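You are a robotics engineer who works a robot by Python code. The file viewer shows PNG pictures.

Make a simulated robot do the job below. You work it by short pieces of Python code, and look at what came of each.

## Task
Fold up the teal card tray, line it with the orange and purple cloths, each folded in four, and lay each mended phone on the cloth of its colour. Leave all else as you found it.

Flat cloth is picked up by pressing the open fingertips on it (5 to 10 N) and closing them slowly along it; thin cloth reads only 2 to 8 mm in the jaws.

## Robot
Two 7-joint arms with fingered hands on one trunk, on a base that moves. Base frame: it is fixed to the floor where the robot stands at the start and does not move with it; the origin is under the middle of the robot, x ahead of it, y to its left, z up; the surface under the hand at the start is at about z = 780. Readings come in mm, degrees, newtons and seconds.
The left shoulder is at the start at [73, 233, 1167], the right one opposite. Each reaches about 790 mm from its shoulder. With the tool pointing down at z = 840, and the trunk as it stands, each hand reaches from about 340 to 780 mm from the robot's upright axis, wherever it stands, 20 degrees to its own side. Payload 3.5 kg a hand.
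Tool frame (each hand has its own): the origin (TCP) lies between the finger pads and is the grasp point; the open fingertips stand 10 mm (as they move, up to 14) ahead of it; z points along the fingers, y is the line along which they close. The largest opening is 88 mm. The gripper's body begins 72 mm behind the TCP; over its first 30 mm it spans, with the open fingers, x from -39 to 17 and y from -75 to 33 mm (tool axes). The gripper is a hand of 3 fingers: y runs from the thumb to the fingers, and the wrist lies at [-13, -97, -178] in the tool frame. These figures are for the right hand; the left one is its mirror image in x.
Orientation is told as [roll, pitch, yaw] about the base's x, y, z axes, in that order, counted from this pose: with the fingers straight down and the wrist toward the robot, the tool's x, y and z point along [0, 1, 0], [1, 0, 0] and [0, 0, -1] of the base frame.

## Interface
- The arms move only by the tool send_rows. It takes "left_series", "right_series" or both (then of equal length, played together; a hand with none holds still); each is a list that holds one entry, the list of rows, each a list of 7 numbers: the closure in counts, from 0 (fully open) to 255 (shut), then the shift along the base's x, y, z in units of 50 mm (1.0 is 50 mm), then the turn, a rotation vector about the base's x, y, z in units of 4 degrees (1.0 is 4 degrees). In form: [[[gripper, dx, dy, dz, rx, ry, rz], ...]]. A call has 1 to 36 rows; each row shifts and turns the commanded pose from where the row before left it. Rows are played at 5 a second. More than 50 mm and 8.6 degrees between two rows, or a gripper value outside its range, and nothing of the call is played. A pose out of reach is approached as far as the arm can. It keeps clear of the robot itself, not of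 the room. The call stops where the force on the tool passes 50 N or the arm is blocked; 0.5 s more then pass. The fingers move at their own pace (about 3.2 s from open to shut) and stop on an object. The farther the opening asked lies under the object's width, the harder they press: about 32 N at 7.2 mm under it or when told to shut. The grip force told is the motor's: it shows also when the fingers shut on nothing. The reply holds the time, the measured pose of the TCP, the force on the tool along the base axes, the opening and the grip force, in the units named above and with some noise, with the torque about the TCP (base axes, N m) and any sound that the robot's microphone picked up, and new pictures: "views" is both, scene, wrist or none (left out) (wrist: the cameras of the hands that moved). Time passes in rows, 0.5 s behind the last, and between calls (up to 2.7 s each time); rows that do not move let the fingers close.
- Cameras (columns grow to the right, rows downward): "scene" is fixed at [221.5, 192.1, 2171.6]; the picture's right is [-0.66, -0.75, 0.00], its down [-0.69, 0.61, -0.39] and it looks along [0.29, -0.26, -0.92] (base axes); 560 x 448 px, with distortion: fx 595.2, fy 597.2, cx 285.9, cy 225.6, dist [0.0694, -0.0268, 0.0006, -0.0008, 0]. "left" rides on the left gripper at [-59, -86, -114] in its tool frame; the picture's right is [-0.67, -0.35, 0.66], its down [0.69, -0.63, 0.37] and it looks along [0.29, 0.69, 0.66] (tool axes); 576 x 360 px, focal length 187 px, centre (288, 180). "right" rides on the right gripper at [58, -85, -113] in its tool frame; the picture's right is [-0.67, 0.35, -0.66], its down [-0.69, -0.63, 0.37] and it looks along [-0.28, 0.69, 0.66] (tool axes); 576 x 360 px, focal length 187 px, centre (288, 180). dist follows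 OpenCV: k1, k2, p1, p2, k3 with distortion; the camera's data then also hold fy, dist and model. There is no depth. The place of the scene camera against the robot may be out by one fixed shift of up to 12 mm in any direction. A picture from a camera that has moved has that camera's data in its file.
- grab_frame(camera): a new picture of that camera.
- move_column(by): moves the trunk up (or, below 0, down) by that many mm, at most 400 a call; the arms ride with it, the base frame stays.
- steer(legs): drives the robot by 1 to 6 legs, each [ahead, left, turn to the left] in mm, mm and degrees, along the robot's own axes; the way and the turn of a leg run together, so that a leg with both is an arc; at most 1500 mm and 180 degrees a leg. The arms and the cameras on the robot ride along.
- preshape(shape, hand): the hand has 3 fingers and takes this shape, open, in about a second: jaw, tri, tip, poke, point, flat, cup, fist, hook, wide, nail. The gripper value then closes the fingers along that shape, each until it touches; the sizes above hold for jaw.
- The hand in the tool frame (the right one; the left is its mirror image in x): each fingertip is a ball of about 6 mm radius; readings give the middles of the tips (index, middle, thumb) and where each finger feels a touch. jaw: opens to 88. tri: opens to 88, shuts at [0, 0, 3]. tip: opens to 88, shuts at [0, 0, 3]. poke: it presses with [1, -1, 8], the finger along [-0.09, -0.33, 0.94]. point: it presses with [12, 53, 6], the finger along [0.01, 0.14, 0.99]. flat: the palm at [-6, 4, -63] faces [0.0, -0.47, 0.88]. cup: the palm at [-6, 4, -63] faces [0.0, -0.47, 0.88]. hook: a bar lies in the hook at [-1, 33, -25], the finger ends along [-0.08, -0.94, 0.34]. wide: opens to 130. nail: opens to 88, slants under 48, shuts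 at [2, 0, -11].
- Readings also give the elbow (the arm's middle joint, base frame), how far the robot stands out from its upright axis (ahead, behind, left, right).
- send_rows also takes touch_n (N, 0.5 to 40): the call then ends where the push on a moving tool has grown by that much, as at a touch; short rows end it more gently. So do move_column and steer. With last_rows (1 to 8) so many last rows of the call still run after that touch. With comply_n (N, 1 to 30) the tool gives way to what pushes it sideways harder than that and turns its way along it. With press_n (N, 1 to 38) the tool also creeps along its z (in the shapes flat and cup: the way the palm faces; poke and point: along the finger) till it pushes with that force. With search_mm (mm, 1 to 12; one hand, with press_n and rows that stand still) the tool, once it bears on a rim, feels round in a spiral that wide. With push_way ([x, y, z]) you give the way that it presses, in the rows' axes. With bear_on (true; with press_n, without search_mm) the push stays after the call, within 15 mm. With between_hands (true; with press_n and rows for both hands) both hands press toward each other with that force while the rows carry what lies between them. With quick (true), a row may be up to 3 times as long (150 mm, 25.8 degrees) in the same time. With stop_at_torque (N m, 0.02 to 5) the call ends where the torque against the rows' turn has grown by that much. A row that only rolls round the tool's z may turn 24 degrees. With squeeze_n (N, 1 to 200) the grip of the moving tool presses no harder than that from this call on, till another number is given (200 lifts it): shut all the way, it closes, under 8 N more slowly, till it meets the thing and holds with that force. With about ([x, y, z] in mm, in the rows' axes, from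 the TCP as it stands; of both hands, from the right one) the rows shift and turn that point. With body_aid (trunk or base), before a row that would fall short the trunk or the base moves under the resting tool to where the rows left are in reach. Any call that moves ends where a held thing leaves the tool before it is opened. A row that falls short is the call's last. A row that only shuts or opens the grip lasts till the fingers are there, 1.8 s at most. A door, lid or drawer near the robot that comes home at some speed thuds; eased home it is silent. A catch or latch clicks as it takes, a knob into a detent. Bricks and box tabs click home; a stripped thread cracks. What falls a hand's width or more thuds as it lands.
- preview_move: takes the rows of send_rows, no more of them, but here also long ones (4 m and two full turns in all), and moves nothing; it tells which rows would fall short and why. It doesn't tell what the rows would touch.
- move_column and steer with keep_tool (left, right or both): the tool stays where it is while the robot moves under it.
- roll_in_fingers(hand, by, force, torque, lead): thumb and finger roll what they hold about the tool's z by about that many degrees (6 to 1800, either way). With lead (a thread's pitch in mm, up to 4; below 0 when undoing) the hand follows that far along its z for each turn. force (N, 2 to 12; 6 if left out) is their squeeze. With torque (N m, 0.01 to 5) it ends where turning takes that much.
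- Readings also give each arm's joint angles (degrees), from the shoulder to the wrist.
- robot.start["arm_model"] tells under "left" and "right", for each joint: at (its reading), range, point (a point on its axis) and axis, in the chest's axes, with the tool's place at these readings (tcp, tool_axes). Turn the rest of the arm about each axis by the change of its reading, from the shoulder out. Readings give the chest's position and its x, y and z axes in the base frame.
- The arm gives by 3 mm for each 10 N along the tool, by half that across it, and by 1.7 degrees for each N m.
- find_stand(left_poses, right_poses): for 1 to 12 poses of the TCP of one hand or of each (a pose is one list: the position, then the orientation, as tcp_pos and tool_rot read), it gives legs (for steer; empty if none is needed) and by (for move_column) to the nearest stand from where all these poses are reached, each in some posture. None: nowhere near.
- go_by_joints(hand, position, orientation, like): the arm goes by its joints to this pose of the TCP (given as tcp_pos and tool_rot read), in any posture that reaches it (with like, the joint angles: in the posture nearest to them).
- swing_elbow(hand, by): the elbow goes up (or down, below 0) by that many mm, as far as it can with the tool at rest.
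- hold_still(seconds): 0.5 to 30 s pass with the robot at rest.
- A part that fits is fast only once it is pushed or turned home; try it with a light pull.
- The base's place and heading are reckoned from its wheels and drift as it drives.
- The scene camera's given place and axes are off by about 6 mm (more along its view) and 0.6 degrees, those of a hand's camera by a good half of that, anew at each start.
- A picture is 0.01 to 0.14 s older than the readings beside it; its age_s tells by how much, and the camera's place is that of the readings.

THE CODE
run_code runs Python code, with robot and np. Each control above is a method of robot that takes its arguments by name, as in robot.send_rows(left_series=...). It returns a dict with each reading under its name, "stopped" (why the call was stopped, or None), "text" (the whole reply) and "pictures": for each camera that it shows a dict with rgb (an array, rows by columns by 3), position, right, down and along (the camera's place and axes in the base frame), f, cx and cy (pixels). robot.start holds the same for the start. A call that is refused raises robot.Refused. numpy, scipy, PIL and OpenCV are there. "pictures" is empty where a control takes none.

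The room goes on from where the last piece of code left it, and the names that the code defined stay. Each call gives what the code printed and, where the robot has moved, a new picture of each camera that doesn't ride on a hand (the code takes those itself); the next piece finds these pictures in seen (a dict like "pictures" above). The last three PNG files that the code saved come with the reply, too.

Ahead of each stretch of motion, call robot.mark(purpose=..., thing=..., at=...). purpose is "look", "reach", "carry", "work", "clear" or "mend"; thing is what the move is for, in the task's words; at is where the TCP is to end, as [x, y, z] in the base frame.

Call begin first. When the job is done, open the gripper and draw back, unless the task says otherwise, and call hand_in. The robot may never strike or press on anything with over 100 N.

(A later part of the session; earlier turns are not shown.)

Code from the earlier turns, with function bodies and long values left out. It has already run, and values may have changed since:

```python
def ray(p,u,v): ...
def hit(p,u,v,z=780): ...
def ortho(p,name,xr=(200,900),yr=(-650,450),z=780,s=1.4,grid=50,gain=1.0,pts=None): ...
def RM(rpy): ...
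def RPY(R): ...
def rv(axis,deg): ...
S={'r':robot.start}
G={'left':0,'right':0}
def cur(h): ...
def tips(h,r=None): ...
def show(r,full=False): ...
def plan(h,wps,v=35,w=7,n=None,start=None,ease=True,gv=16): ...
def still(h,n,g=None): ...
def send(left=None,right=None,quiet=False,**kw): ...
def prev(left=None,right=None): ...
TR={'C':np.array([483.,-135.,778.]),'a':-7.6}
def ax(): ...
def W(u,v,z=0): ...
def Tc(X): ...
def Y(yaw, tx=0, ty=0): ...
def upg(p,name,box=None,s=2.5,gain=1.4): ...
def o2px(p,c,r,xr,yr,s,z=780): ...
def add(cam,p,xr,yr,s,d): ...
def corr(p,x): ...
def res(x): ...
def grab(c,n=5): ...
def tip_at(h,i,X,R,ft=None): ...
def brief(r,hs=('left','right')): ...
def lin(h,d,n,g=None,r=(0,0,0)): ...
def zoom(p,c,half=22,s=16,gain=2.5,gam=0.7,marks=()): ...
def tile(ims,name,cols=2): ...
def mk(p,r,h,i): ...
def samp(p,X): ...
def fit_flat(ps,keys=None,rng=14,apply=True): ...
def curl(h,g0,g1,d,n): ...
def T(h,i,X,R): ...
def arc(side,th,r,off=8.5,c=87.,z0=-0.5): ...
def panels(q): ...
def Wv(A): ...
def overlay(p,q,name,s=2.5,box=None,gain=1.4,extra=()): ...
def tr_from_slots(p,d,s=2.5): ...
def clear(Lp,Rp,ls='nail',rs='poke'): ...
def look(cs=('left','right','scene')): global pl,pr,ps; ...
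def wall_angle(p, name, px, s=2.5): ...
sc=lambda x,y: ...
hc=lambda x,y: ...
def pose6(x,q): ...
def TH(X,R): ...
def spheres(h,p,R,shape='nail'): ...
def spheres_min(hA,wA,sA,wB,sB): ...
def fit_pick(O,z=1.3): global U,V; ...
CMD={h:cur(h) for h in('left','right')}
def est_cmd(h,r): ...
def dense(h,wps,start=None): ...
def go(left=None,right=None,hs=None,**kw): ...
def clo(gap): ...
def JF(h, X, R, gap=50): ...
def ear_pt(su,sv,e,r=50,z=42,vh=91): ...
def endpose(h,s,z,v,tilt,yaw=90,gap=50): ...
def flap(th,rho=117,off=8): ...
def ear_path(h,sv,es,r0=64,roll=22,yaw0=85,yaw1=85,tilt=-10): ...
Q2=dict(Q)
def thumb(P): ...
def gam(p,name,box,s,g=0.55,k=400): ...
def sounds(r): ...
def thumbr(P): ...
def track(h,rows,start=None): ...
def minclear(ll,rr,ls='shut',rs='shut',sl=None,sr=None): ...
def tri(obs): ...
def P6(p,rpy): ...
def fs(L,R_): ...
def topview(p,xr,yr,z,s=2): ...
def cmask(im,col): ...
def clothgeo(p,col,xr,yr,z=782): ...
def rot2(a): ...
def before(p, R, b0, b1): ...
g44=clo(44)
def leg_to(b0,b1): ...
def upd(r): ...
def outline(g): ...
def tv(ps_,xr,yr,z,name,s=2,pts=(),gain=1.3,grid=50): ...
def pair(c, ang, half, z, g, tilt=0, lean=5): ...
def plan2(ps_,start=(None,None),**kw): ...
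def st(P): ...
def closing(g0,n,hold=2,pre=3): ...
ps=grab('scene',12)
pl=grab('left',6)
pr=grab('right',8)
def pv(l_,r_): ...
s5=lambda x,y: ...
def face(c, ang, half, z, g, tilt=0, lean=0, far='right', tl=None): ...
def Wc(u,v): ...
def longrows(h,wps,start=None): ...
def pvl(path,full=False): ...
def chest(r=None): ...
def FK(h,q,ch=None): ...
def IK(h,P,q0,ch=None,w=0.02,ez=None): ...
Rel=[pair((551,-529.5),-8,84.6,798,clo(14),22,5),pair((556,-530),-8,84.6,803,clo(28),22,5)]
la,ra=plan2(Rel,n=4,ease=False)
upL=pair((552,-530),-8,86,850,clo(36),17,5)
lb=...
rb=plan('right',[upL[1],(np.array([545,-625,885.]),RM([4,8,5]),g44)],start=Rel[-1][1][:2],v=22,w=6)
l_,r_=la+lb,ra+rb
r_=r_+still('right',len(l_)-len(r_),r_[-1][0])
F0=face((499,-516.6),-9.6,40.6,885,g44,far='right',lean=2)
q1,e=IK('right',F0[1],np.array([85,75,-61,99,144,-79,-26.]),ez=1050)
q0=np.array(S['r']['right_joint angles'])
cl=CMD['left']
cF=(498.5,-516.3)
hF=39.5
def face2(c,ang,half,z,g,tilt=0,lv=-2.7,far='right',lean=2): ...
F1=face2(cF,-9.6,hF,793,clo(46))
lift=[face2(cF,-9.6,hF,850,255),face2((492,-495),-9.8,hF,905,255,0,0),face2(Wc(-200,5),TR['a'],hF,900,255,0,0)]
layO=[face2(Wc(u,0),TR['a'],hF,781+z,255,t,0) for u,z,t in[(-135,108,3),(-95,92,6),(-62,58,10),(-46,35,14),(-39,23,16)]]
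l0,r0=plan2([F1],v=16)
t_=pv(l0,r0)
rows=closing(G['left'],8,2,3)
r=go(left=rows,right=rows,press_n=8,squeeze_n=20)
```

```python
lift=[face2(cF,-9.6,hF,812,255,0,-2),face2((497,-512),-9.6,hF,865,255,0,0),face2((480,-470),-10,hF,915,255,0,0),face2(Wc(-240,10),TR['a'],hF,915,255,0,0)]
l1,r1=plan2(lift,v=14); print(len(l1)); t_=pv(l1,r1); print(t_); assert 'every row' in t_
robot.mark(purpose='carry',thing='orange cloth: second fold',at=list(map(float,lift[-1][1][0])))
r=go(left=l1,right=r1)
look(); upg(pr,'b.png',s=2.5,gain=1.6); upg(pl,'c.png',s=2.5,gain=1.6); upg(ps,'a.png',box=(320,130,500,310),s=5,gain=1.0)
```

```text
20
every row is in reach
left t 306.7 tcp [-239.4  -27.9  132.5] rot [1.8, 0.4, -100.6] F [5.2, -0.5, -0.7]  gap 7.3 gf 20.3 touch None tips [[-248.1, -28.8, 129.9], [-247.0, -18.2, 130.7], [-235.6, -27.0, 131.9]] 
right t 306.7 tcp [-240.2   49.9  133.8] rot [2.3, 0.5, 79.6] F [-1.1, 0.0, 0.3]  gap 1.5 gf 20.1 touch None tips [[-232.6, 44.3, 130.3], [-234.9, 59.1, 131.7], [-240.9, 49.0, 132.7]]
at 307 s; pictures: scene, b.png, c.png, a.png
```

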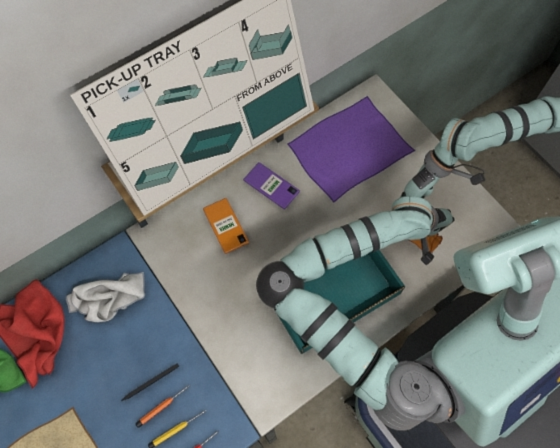

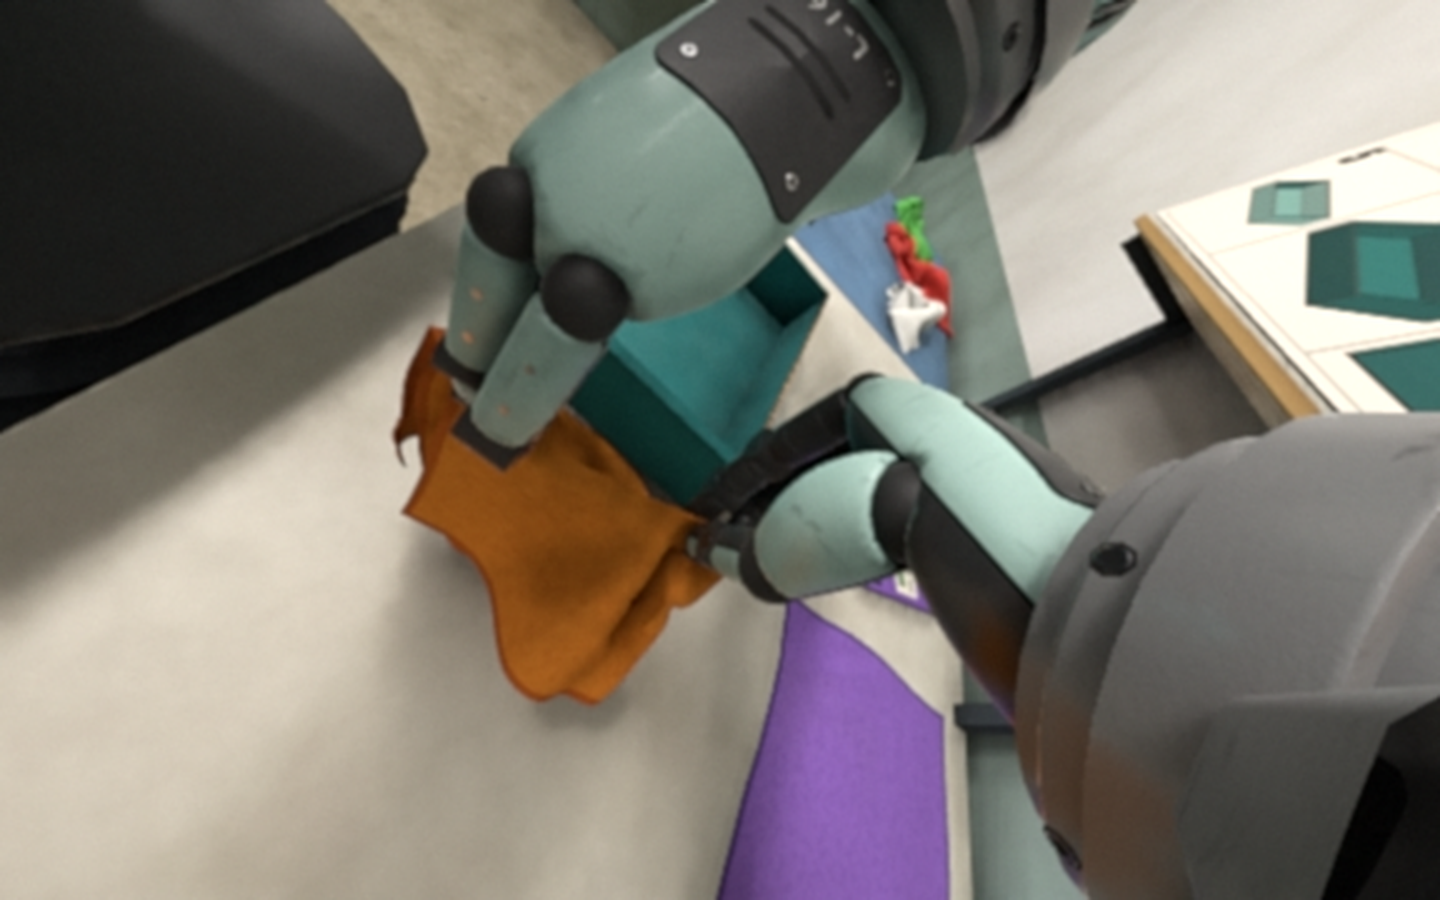

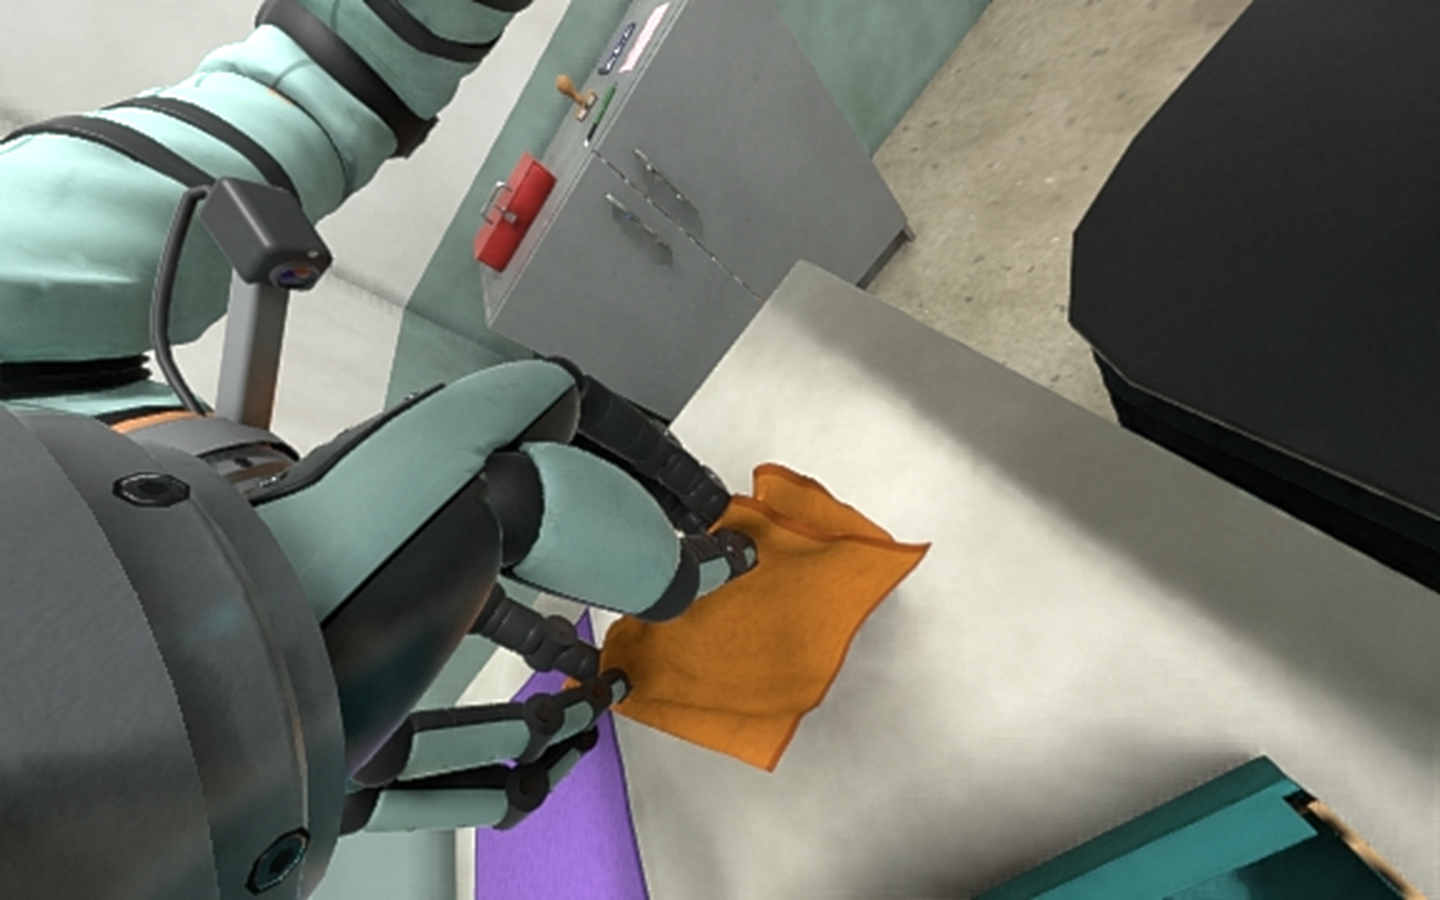

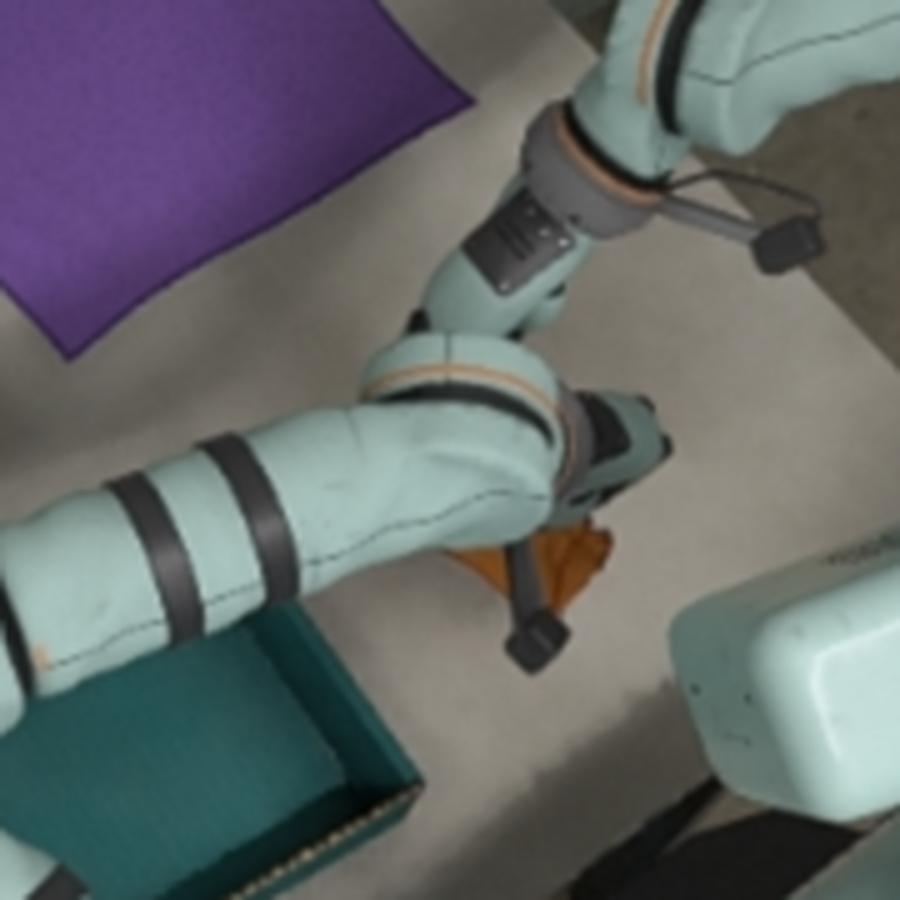

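```python
s5=lambda x,y:(320+x/5,130+y/5)
X,e=tri([(pl,hc(930,545)),(ps,s5(447,550))]); print(Tc(X),e)
cL,cR=cur('left')[0],cur('right')[0]
def onsphere(p,uv,c,rad):
    d=ray(p,*uv); o=p['position']-c; b=o@d; t=-b+np.sqrt(max(b*b-o@o+rad*rad,0)); return Tc(p['position']+t*d)
for nm,p,uv,c in[('Lnear',pl,(930,545),cL),('Lfar',pl,(772,770),cR),('Rnear',pr,(405,513),cL),('Rfar',pr,(595,703),cR),('Rmid',pr,(535,698),cR),('inner',pr,(403,462),cL)]:
    print(nm,[onsphere(p,hc(*uv),c,rad).round().tolist() for rad in(80,95)])
overlay(pl,Q2,'c.png',s=2); overlay(pr,Q2,'b.png',s=2)
```

```text
[ 166.  -215.6 1052.1] [array([nan, nan]), array([11.2, -7. ])]
Lnear [[-228.0, -63.0, 61.0], [-235.0, -60.0, 43.0]]
Lfar [[-196.0, 39.0, 68.0], [-200.0, 54.0, 48.0]]
Rnear [[-265.0, -30.0, 57.0], [-260.0, -32.0, 40.0]]
Rfar [[-284.0, 68.0, 69.0], [-279.0, 75.0, 51.0]]
Rmid [[-294.0, 45.0, 75.0], [-290.0, 52.0, 53.0]]
inner [[-250.0, -45.0, 55.0], [-244.0, -48.0, 40.0]]
at 307 s; pictures: c.png, b.png
```

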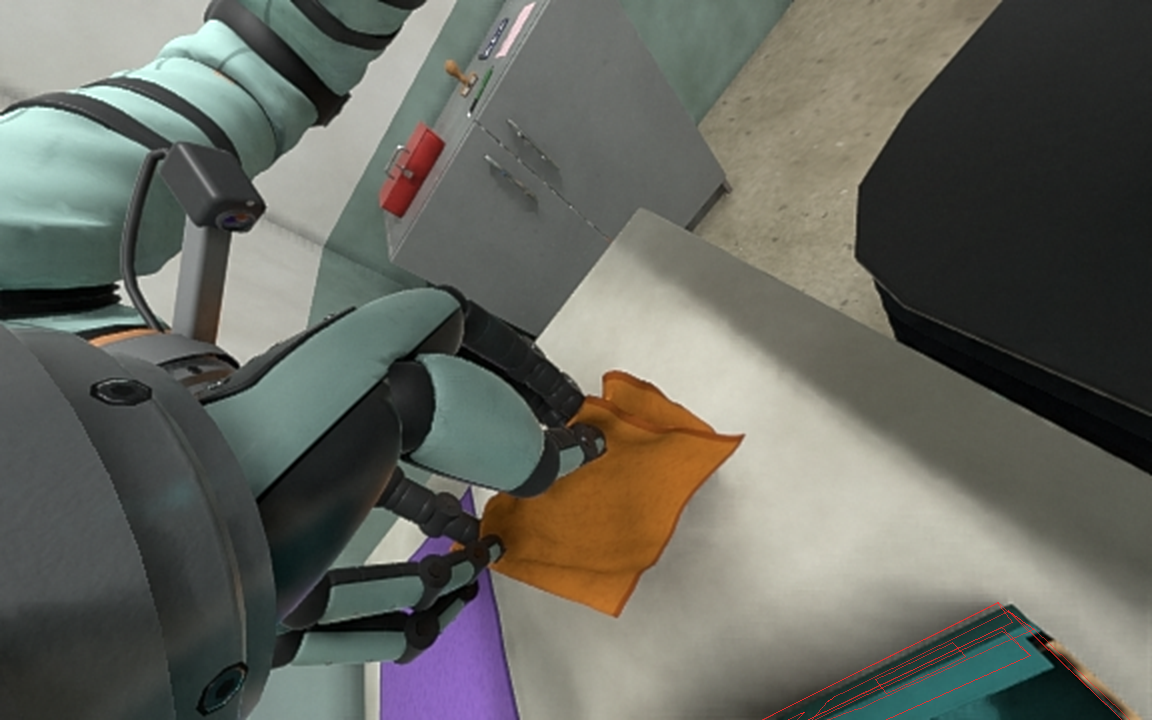

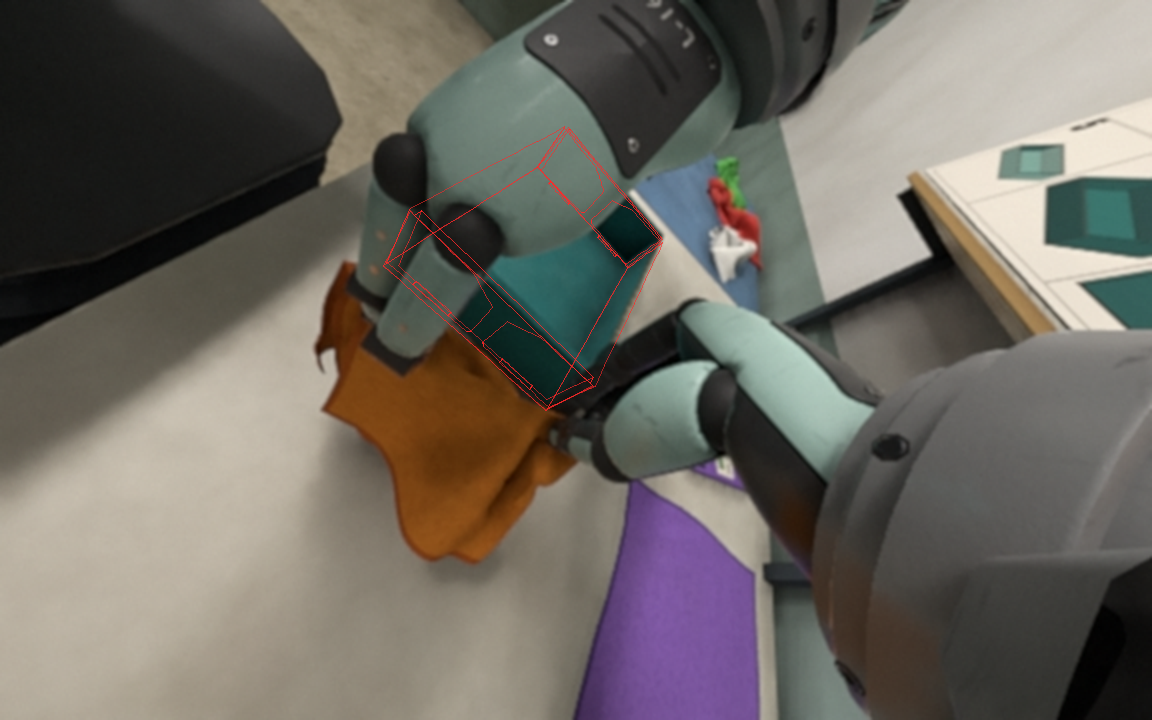

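```python
layO=[face2(Wc(u,v),TR['a'],hF,781+z,255,t,0) for u,v,z,t in[(-190,7,112,1),(-135,4,104,3),(-95,4,88,6),(-64,4,58,10),(-48,4,35,14),(-41,4,23,16)]]
l1,r1=plan2(layO,v=12); print(len(l1),minclear(l1,r1)); t_=pv(l1,r1); print(t_); assert 'every row' in t_
robot.mark(purpose='carry',thing='orange cloth: into the tray',at=list(map(float,layO[-1][1][0])))
r=go(left=l1,right=r1)
look(); upg(pr,'b.png',s=2.5,gain=1.8); overlay(pl,Q2,'c.png',s=2.5,gain=1.8); overlay(ps,Q2,'a.png',box=(250,200,430,380),s=5,gain=1.2)
```

```text
22 [29, 29, 29, 29, 29, 29, 29, 29, 29, 29, 29, 29, 29, 29, 29, 29, 29, 29, 29, 29, 29, 29]
every row is in reach
left t 311.7 tcp [-38.3 -34.2  21.6] rot [1.9, -15.5, -100.8] F [4.2, 0.6, 0.8]  gap 7.3 gf 20.1 touch None tips [[-47.3, -35.1, 21.5], [-46.1, -24.4, 21.9], [-35.4, -33.0, 21.0]] 
right t 311.7 tcp [-38.8  43.4  22. ] rot [2.2, 16.2, 79.8] F [-1.3, 1.9, 1.5]  gap 1.6 gf 20.0 touch None tips [[-32.0, 37.0, 16.7], [-34.2, 52.5, 18.5], [-40.3, 41.8, 21.9]]
at 312 s; pictures: scene, b.png, c.png, a.png
```

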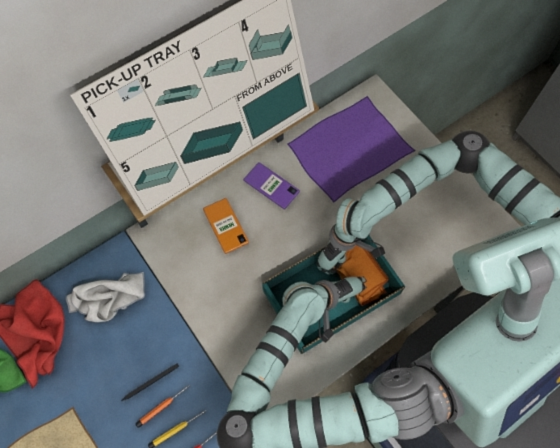

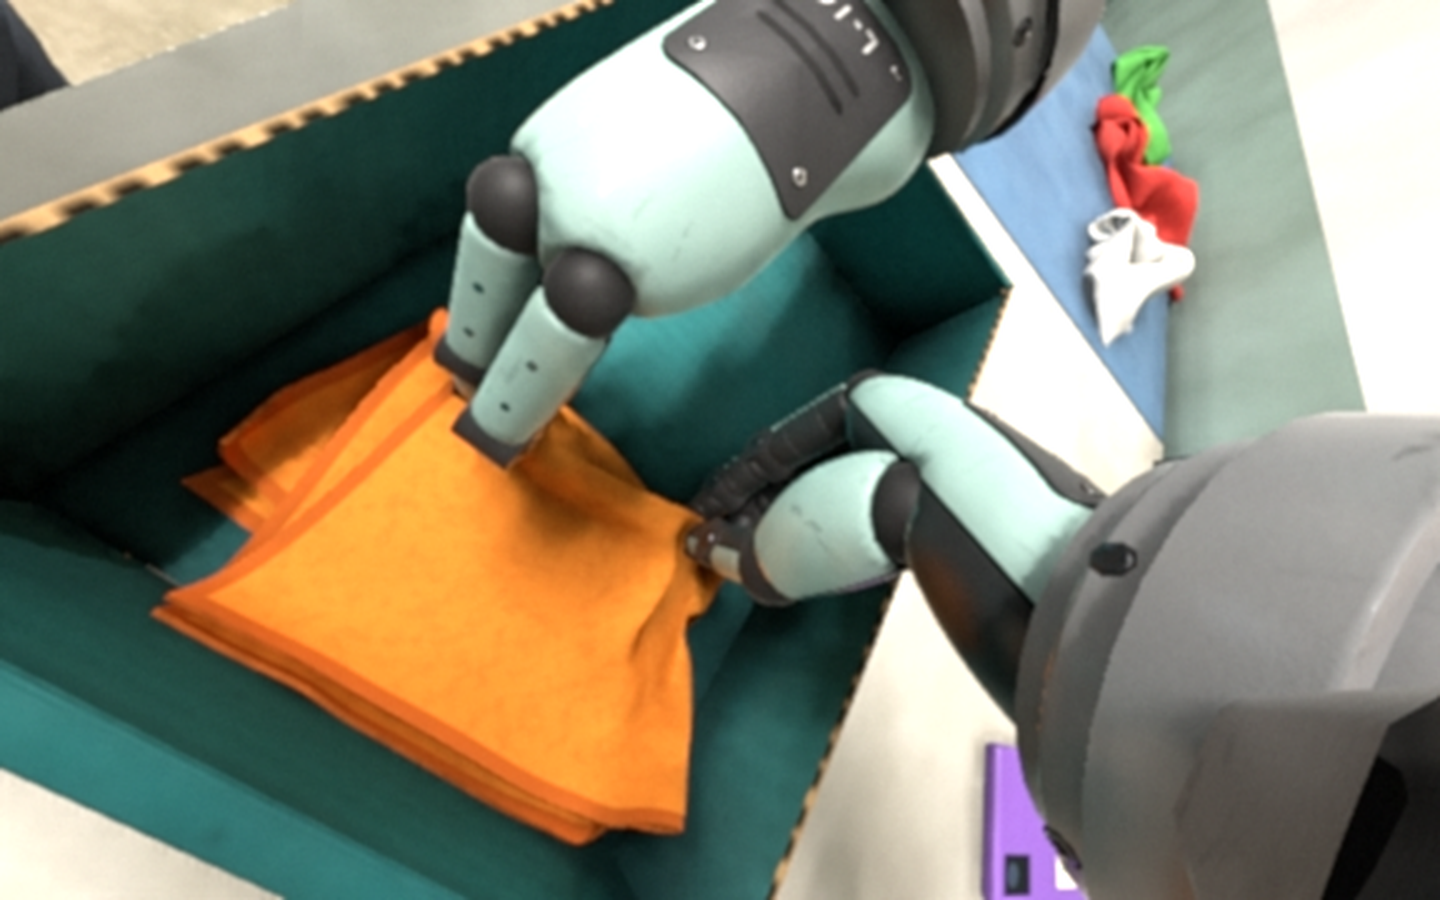

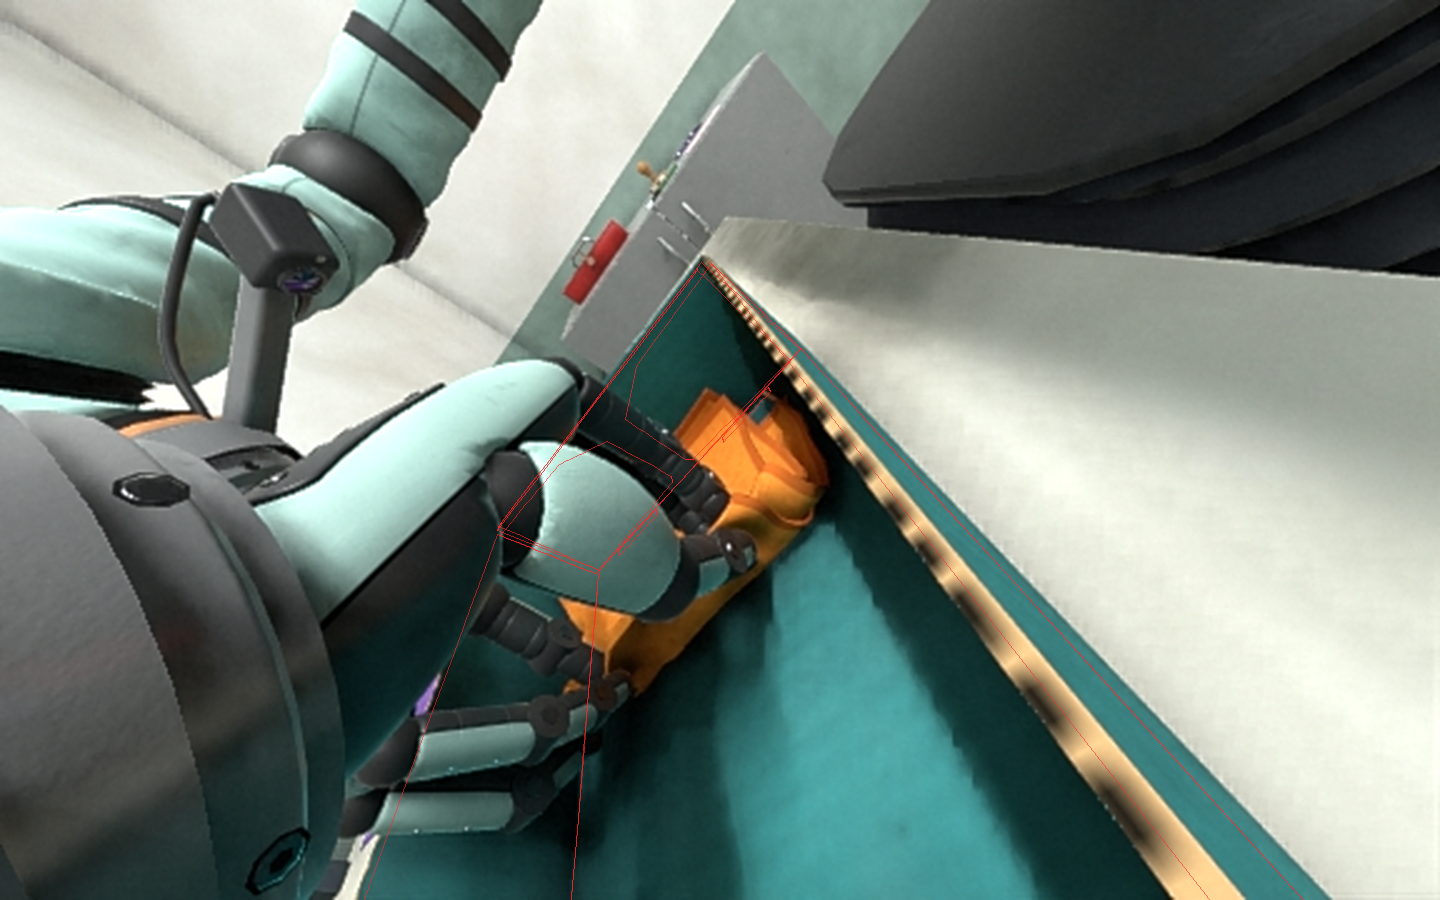

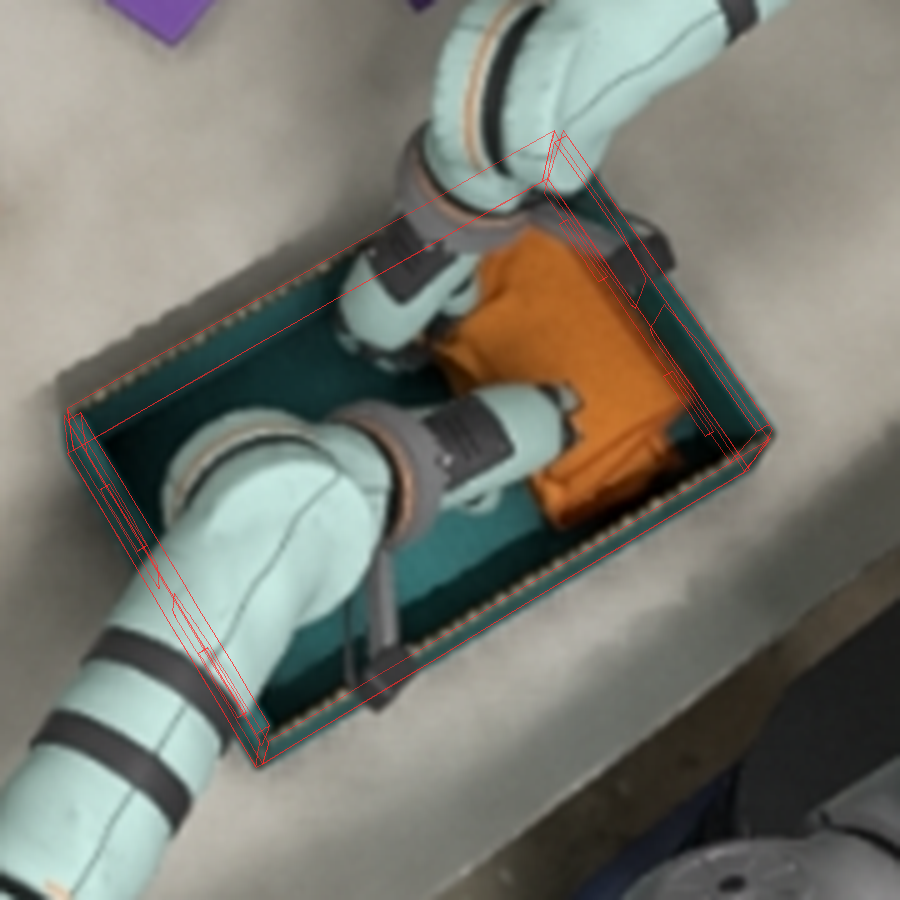

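```python
pr=grab('right',12); pl=grab('left',8); ps=grab('scene',12)
gam(pr,'b.png',(50,110,210,270),6.5,0.7,380); gam(pl,'c.png',(250,140,350,240),10,0.7,400); gam(ps,'a.png',(325,235,405,315),12,0.7,330)
print(Tc(tri([(pr,hc(152,612)),(pl,hc(710,390))])[0]),Tc(tri([(pr,hc(182,483)),(pl,hc(770,395))])[0]),Tc(tri([(pr,hc(220,445)),(pl,hc(790,400))])[0]))
```

```text
[-126.5  -46.9   26.4] [-108.1  -66.5   11.6] [-98.3 -70.9   7.8]
at 312 s; pictures: b.png, c.png, a.png
```

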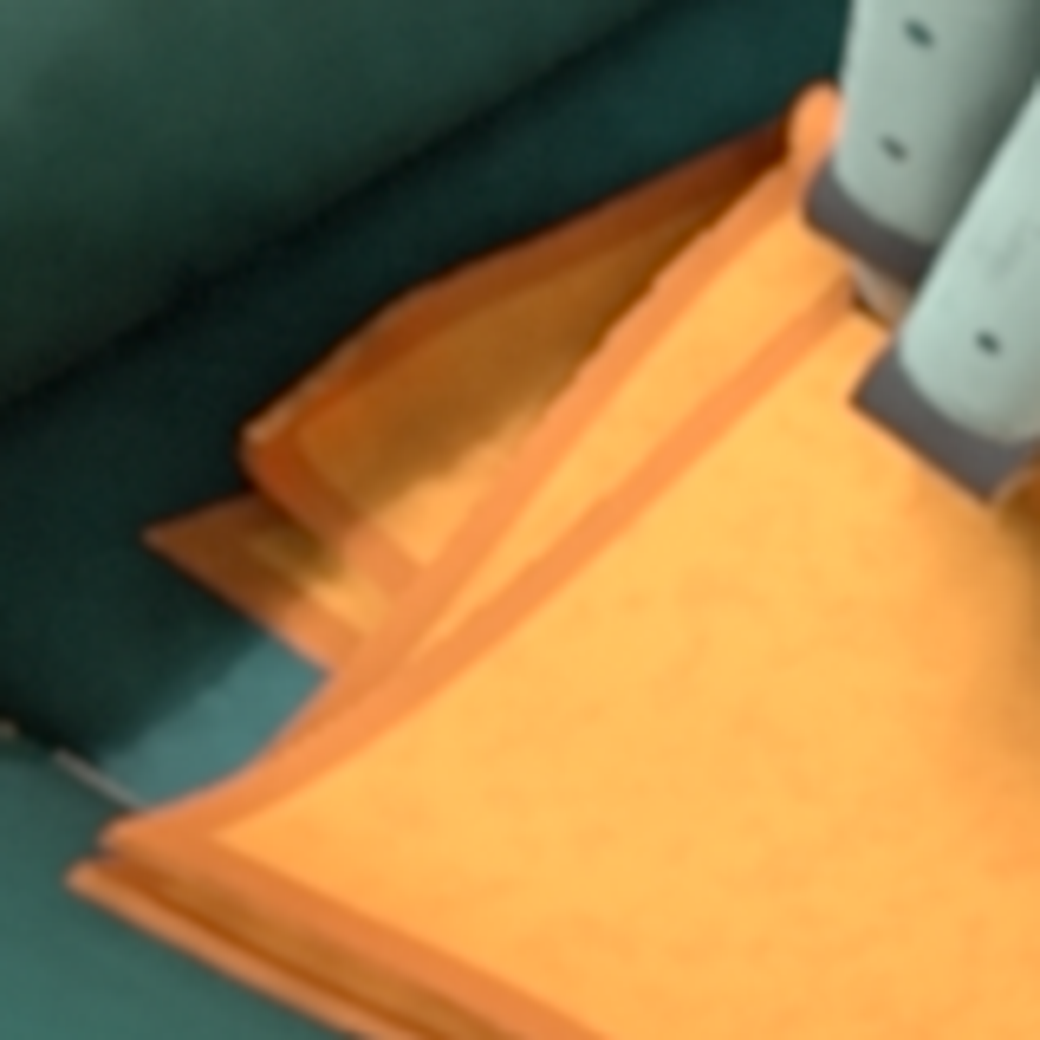

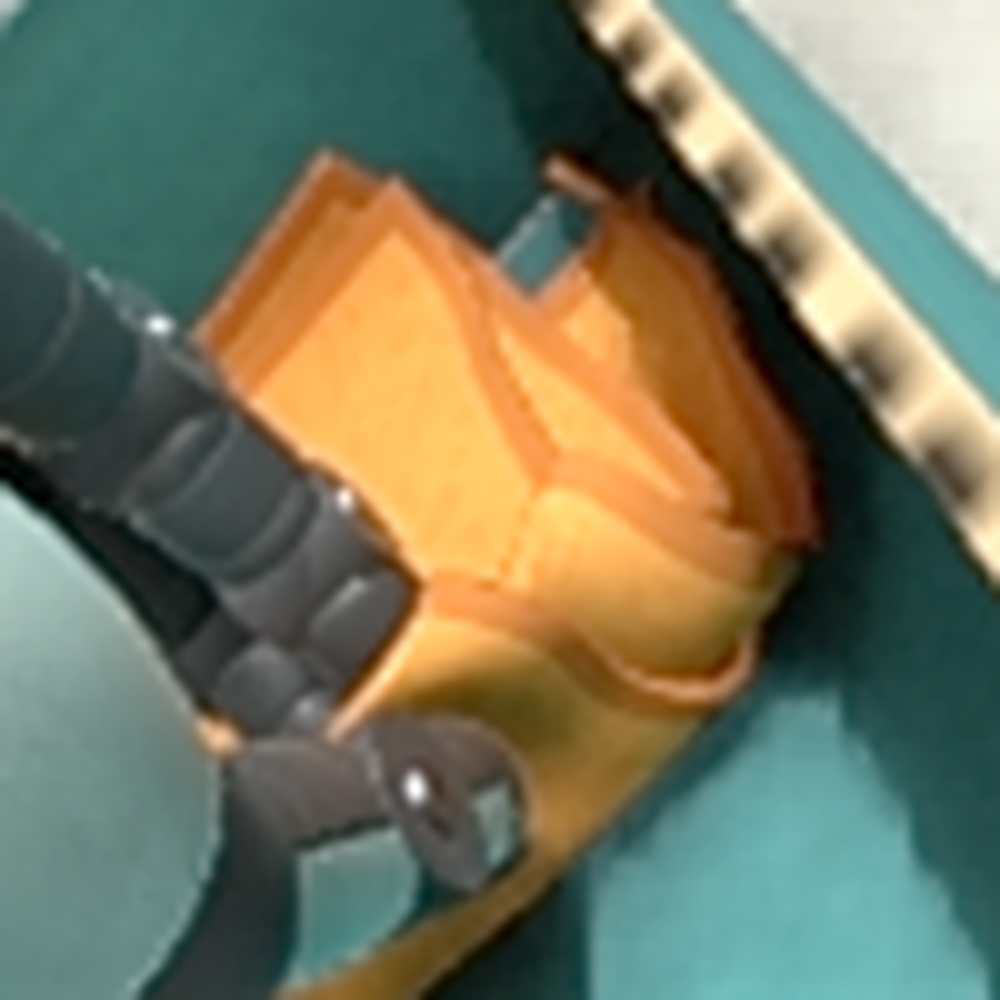

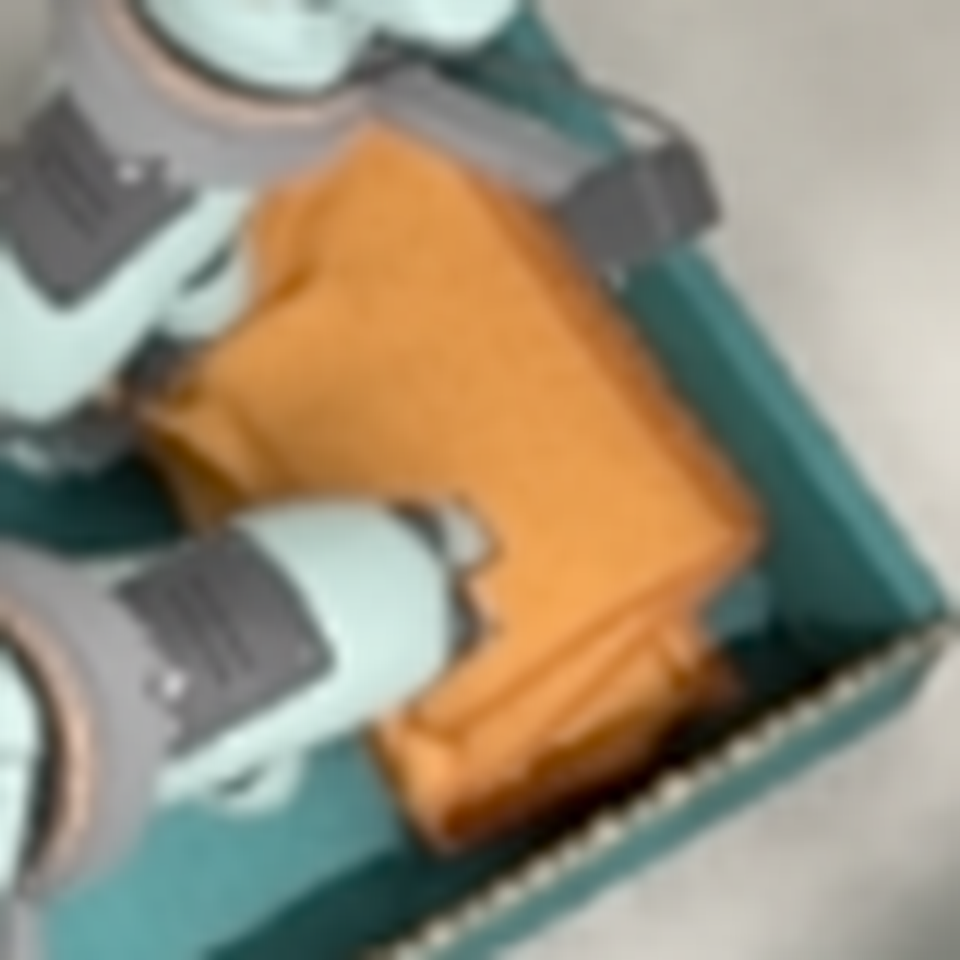

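```python
a_=TR['a']
rel=[face2(Wc(-36,4),a_,hF,781+20,255,16,0)]
la,ra=plan2(rel,n=2,ease=False)
rel2=[face2(Wc(-31,4),a_,hF,781+22,clo(14),16,0),face2(Wc(-25,4),a_,hF,781+28,clo(30),16,0)]
lb,rb=plan2(rel2,n=4,ease=False,start=st(rel[-1]))
rel3=[face2(Wc(-20,4),a_,hF,781+60,clo(36),12,0),face2(Wc(-40,10),a_,hF+4,781+125,clo(40),4,0)]
lc,rc=plan2(rel3,v=20,start=st(rel2[-1]))
l_,r_=la+lb+lc,ra+rb+rc; print(len(l_),min(minclear(l_,r_,'open','open'))); t_=pv(l_,r_); print(t_); assert 'every row' in t_
robot.mark(purpose='clear',thing='orange cloth',at=list(map(float,rel3[-1][1][0])))
r=go(left=l_,right=r_)
look(); upg(pr,'b.png',s=2.5,gain=1.6); overlay(pl,Q2,'c.png',s=2.5,gain=1.6); overlay(ps,Q2,'a.png',box=(250,200,430,380),s=5,gain=1.2)
```

```text
18 28
every row is in reach
left t 316.3 tcp [-39.8 -32.4 123.4] rot [2.0, -3.7, -100.8] F [1.9, 0.9, -1.0]  gap 38.4 gf 0.1 touch None tips [[-66.0, -36.7, 121.2], [-65.6, -23.1, 122.4], [-14.6, -32.3, 119.8]] 
right t 316.3 tcp [-37.9  53.9 124.3] rot [2.1, 4.6, 79.6] F [1.0, -0.3, -0.6]  gap 40.0 gf 0.0 touch None tips [[-12.6, 49.1, 120.1], [-11.8, 63.5, 119.0], [-64.0, 54.2, 124.7]]
at 316 s; pictures: scene, b.png, c.png, a.png
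```

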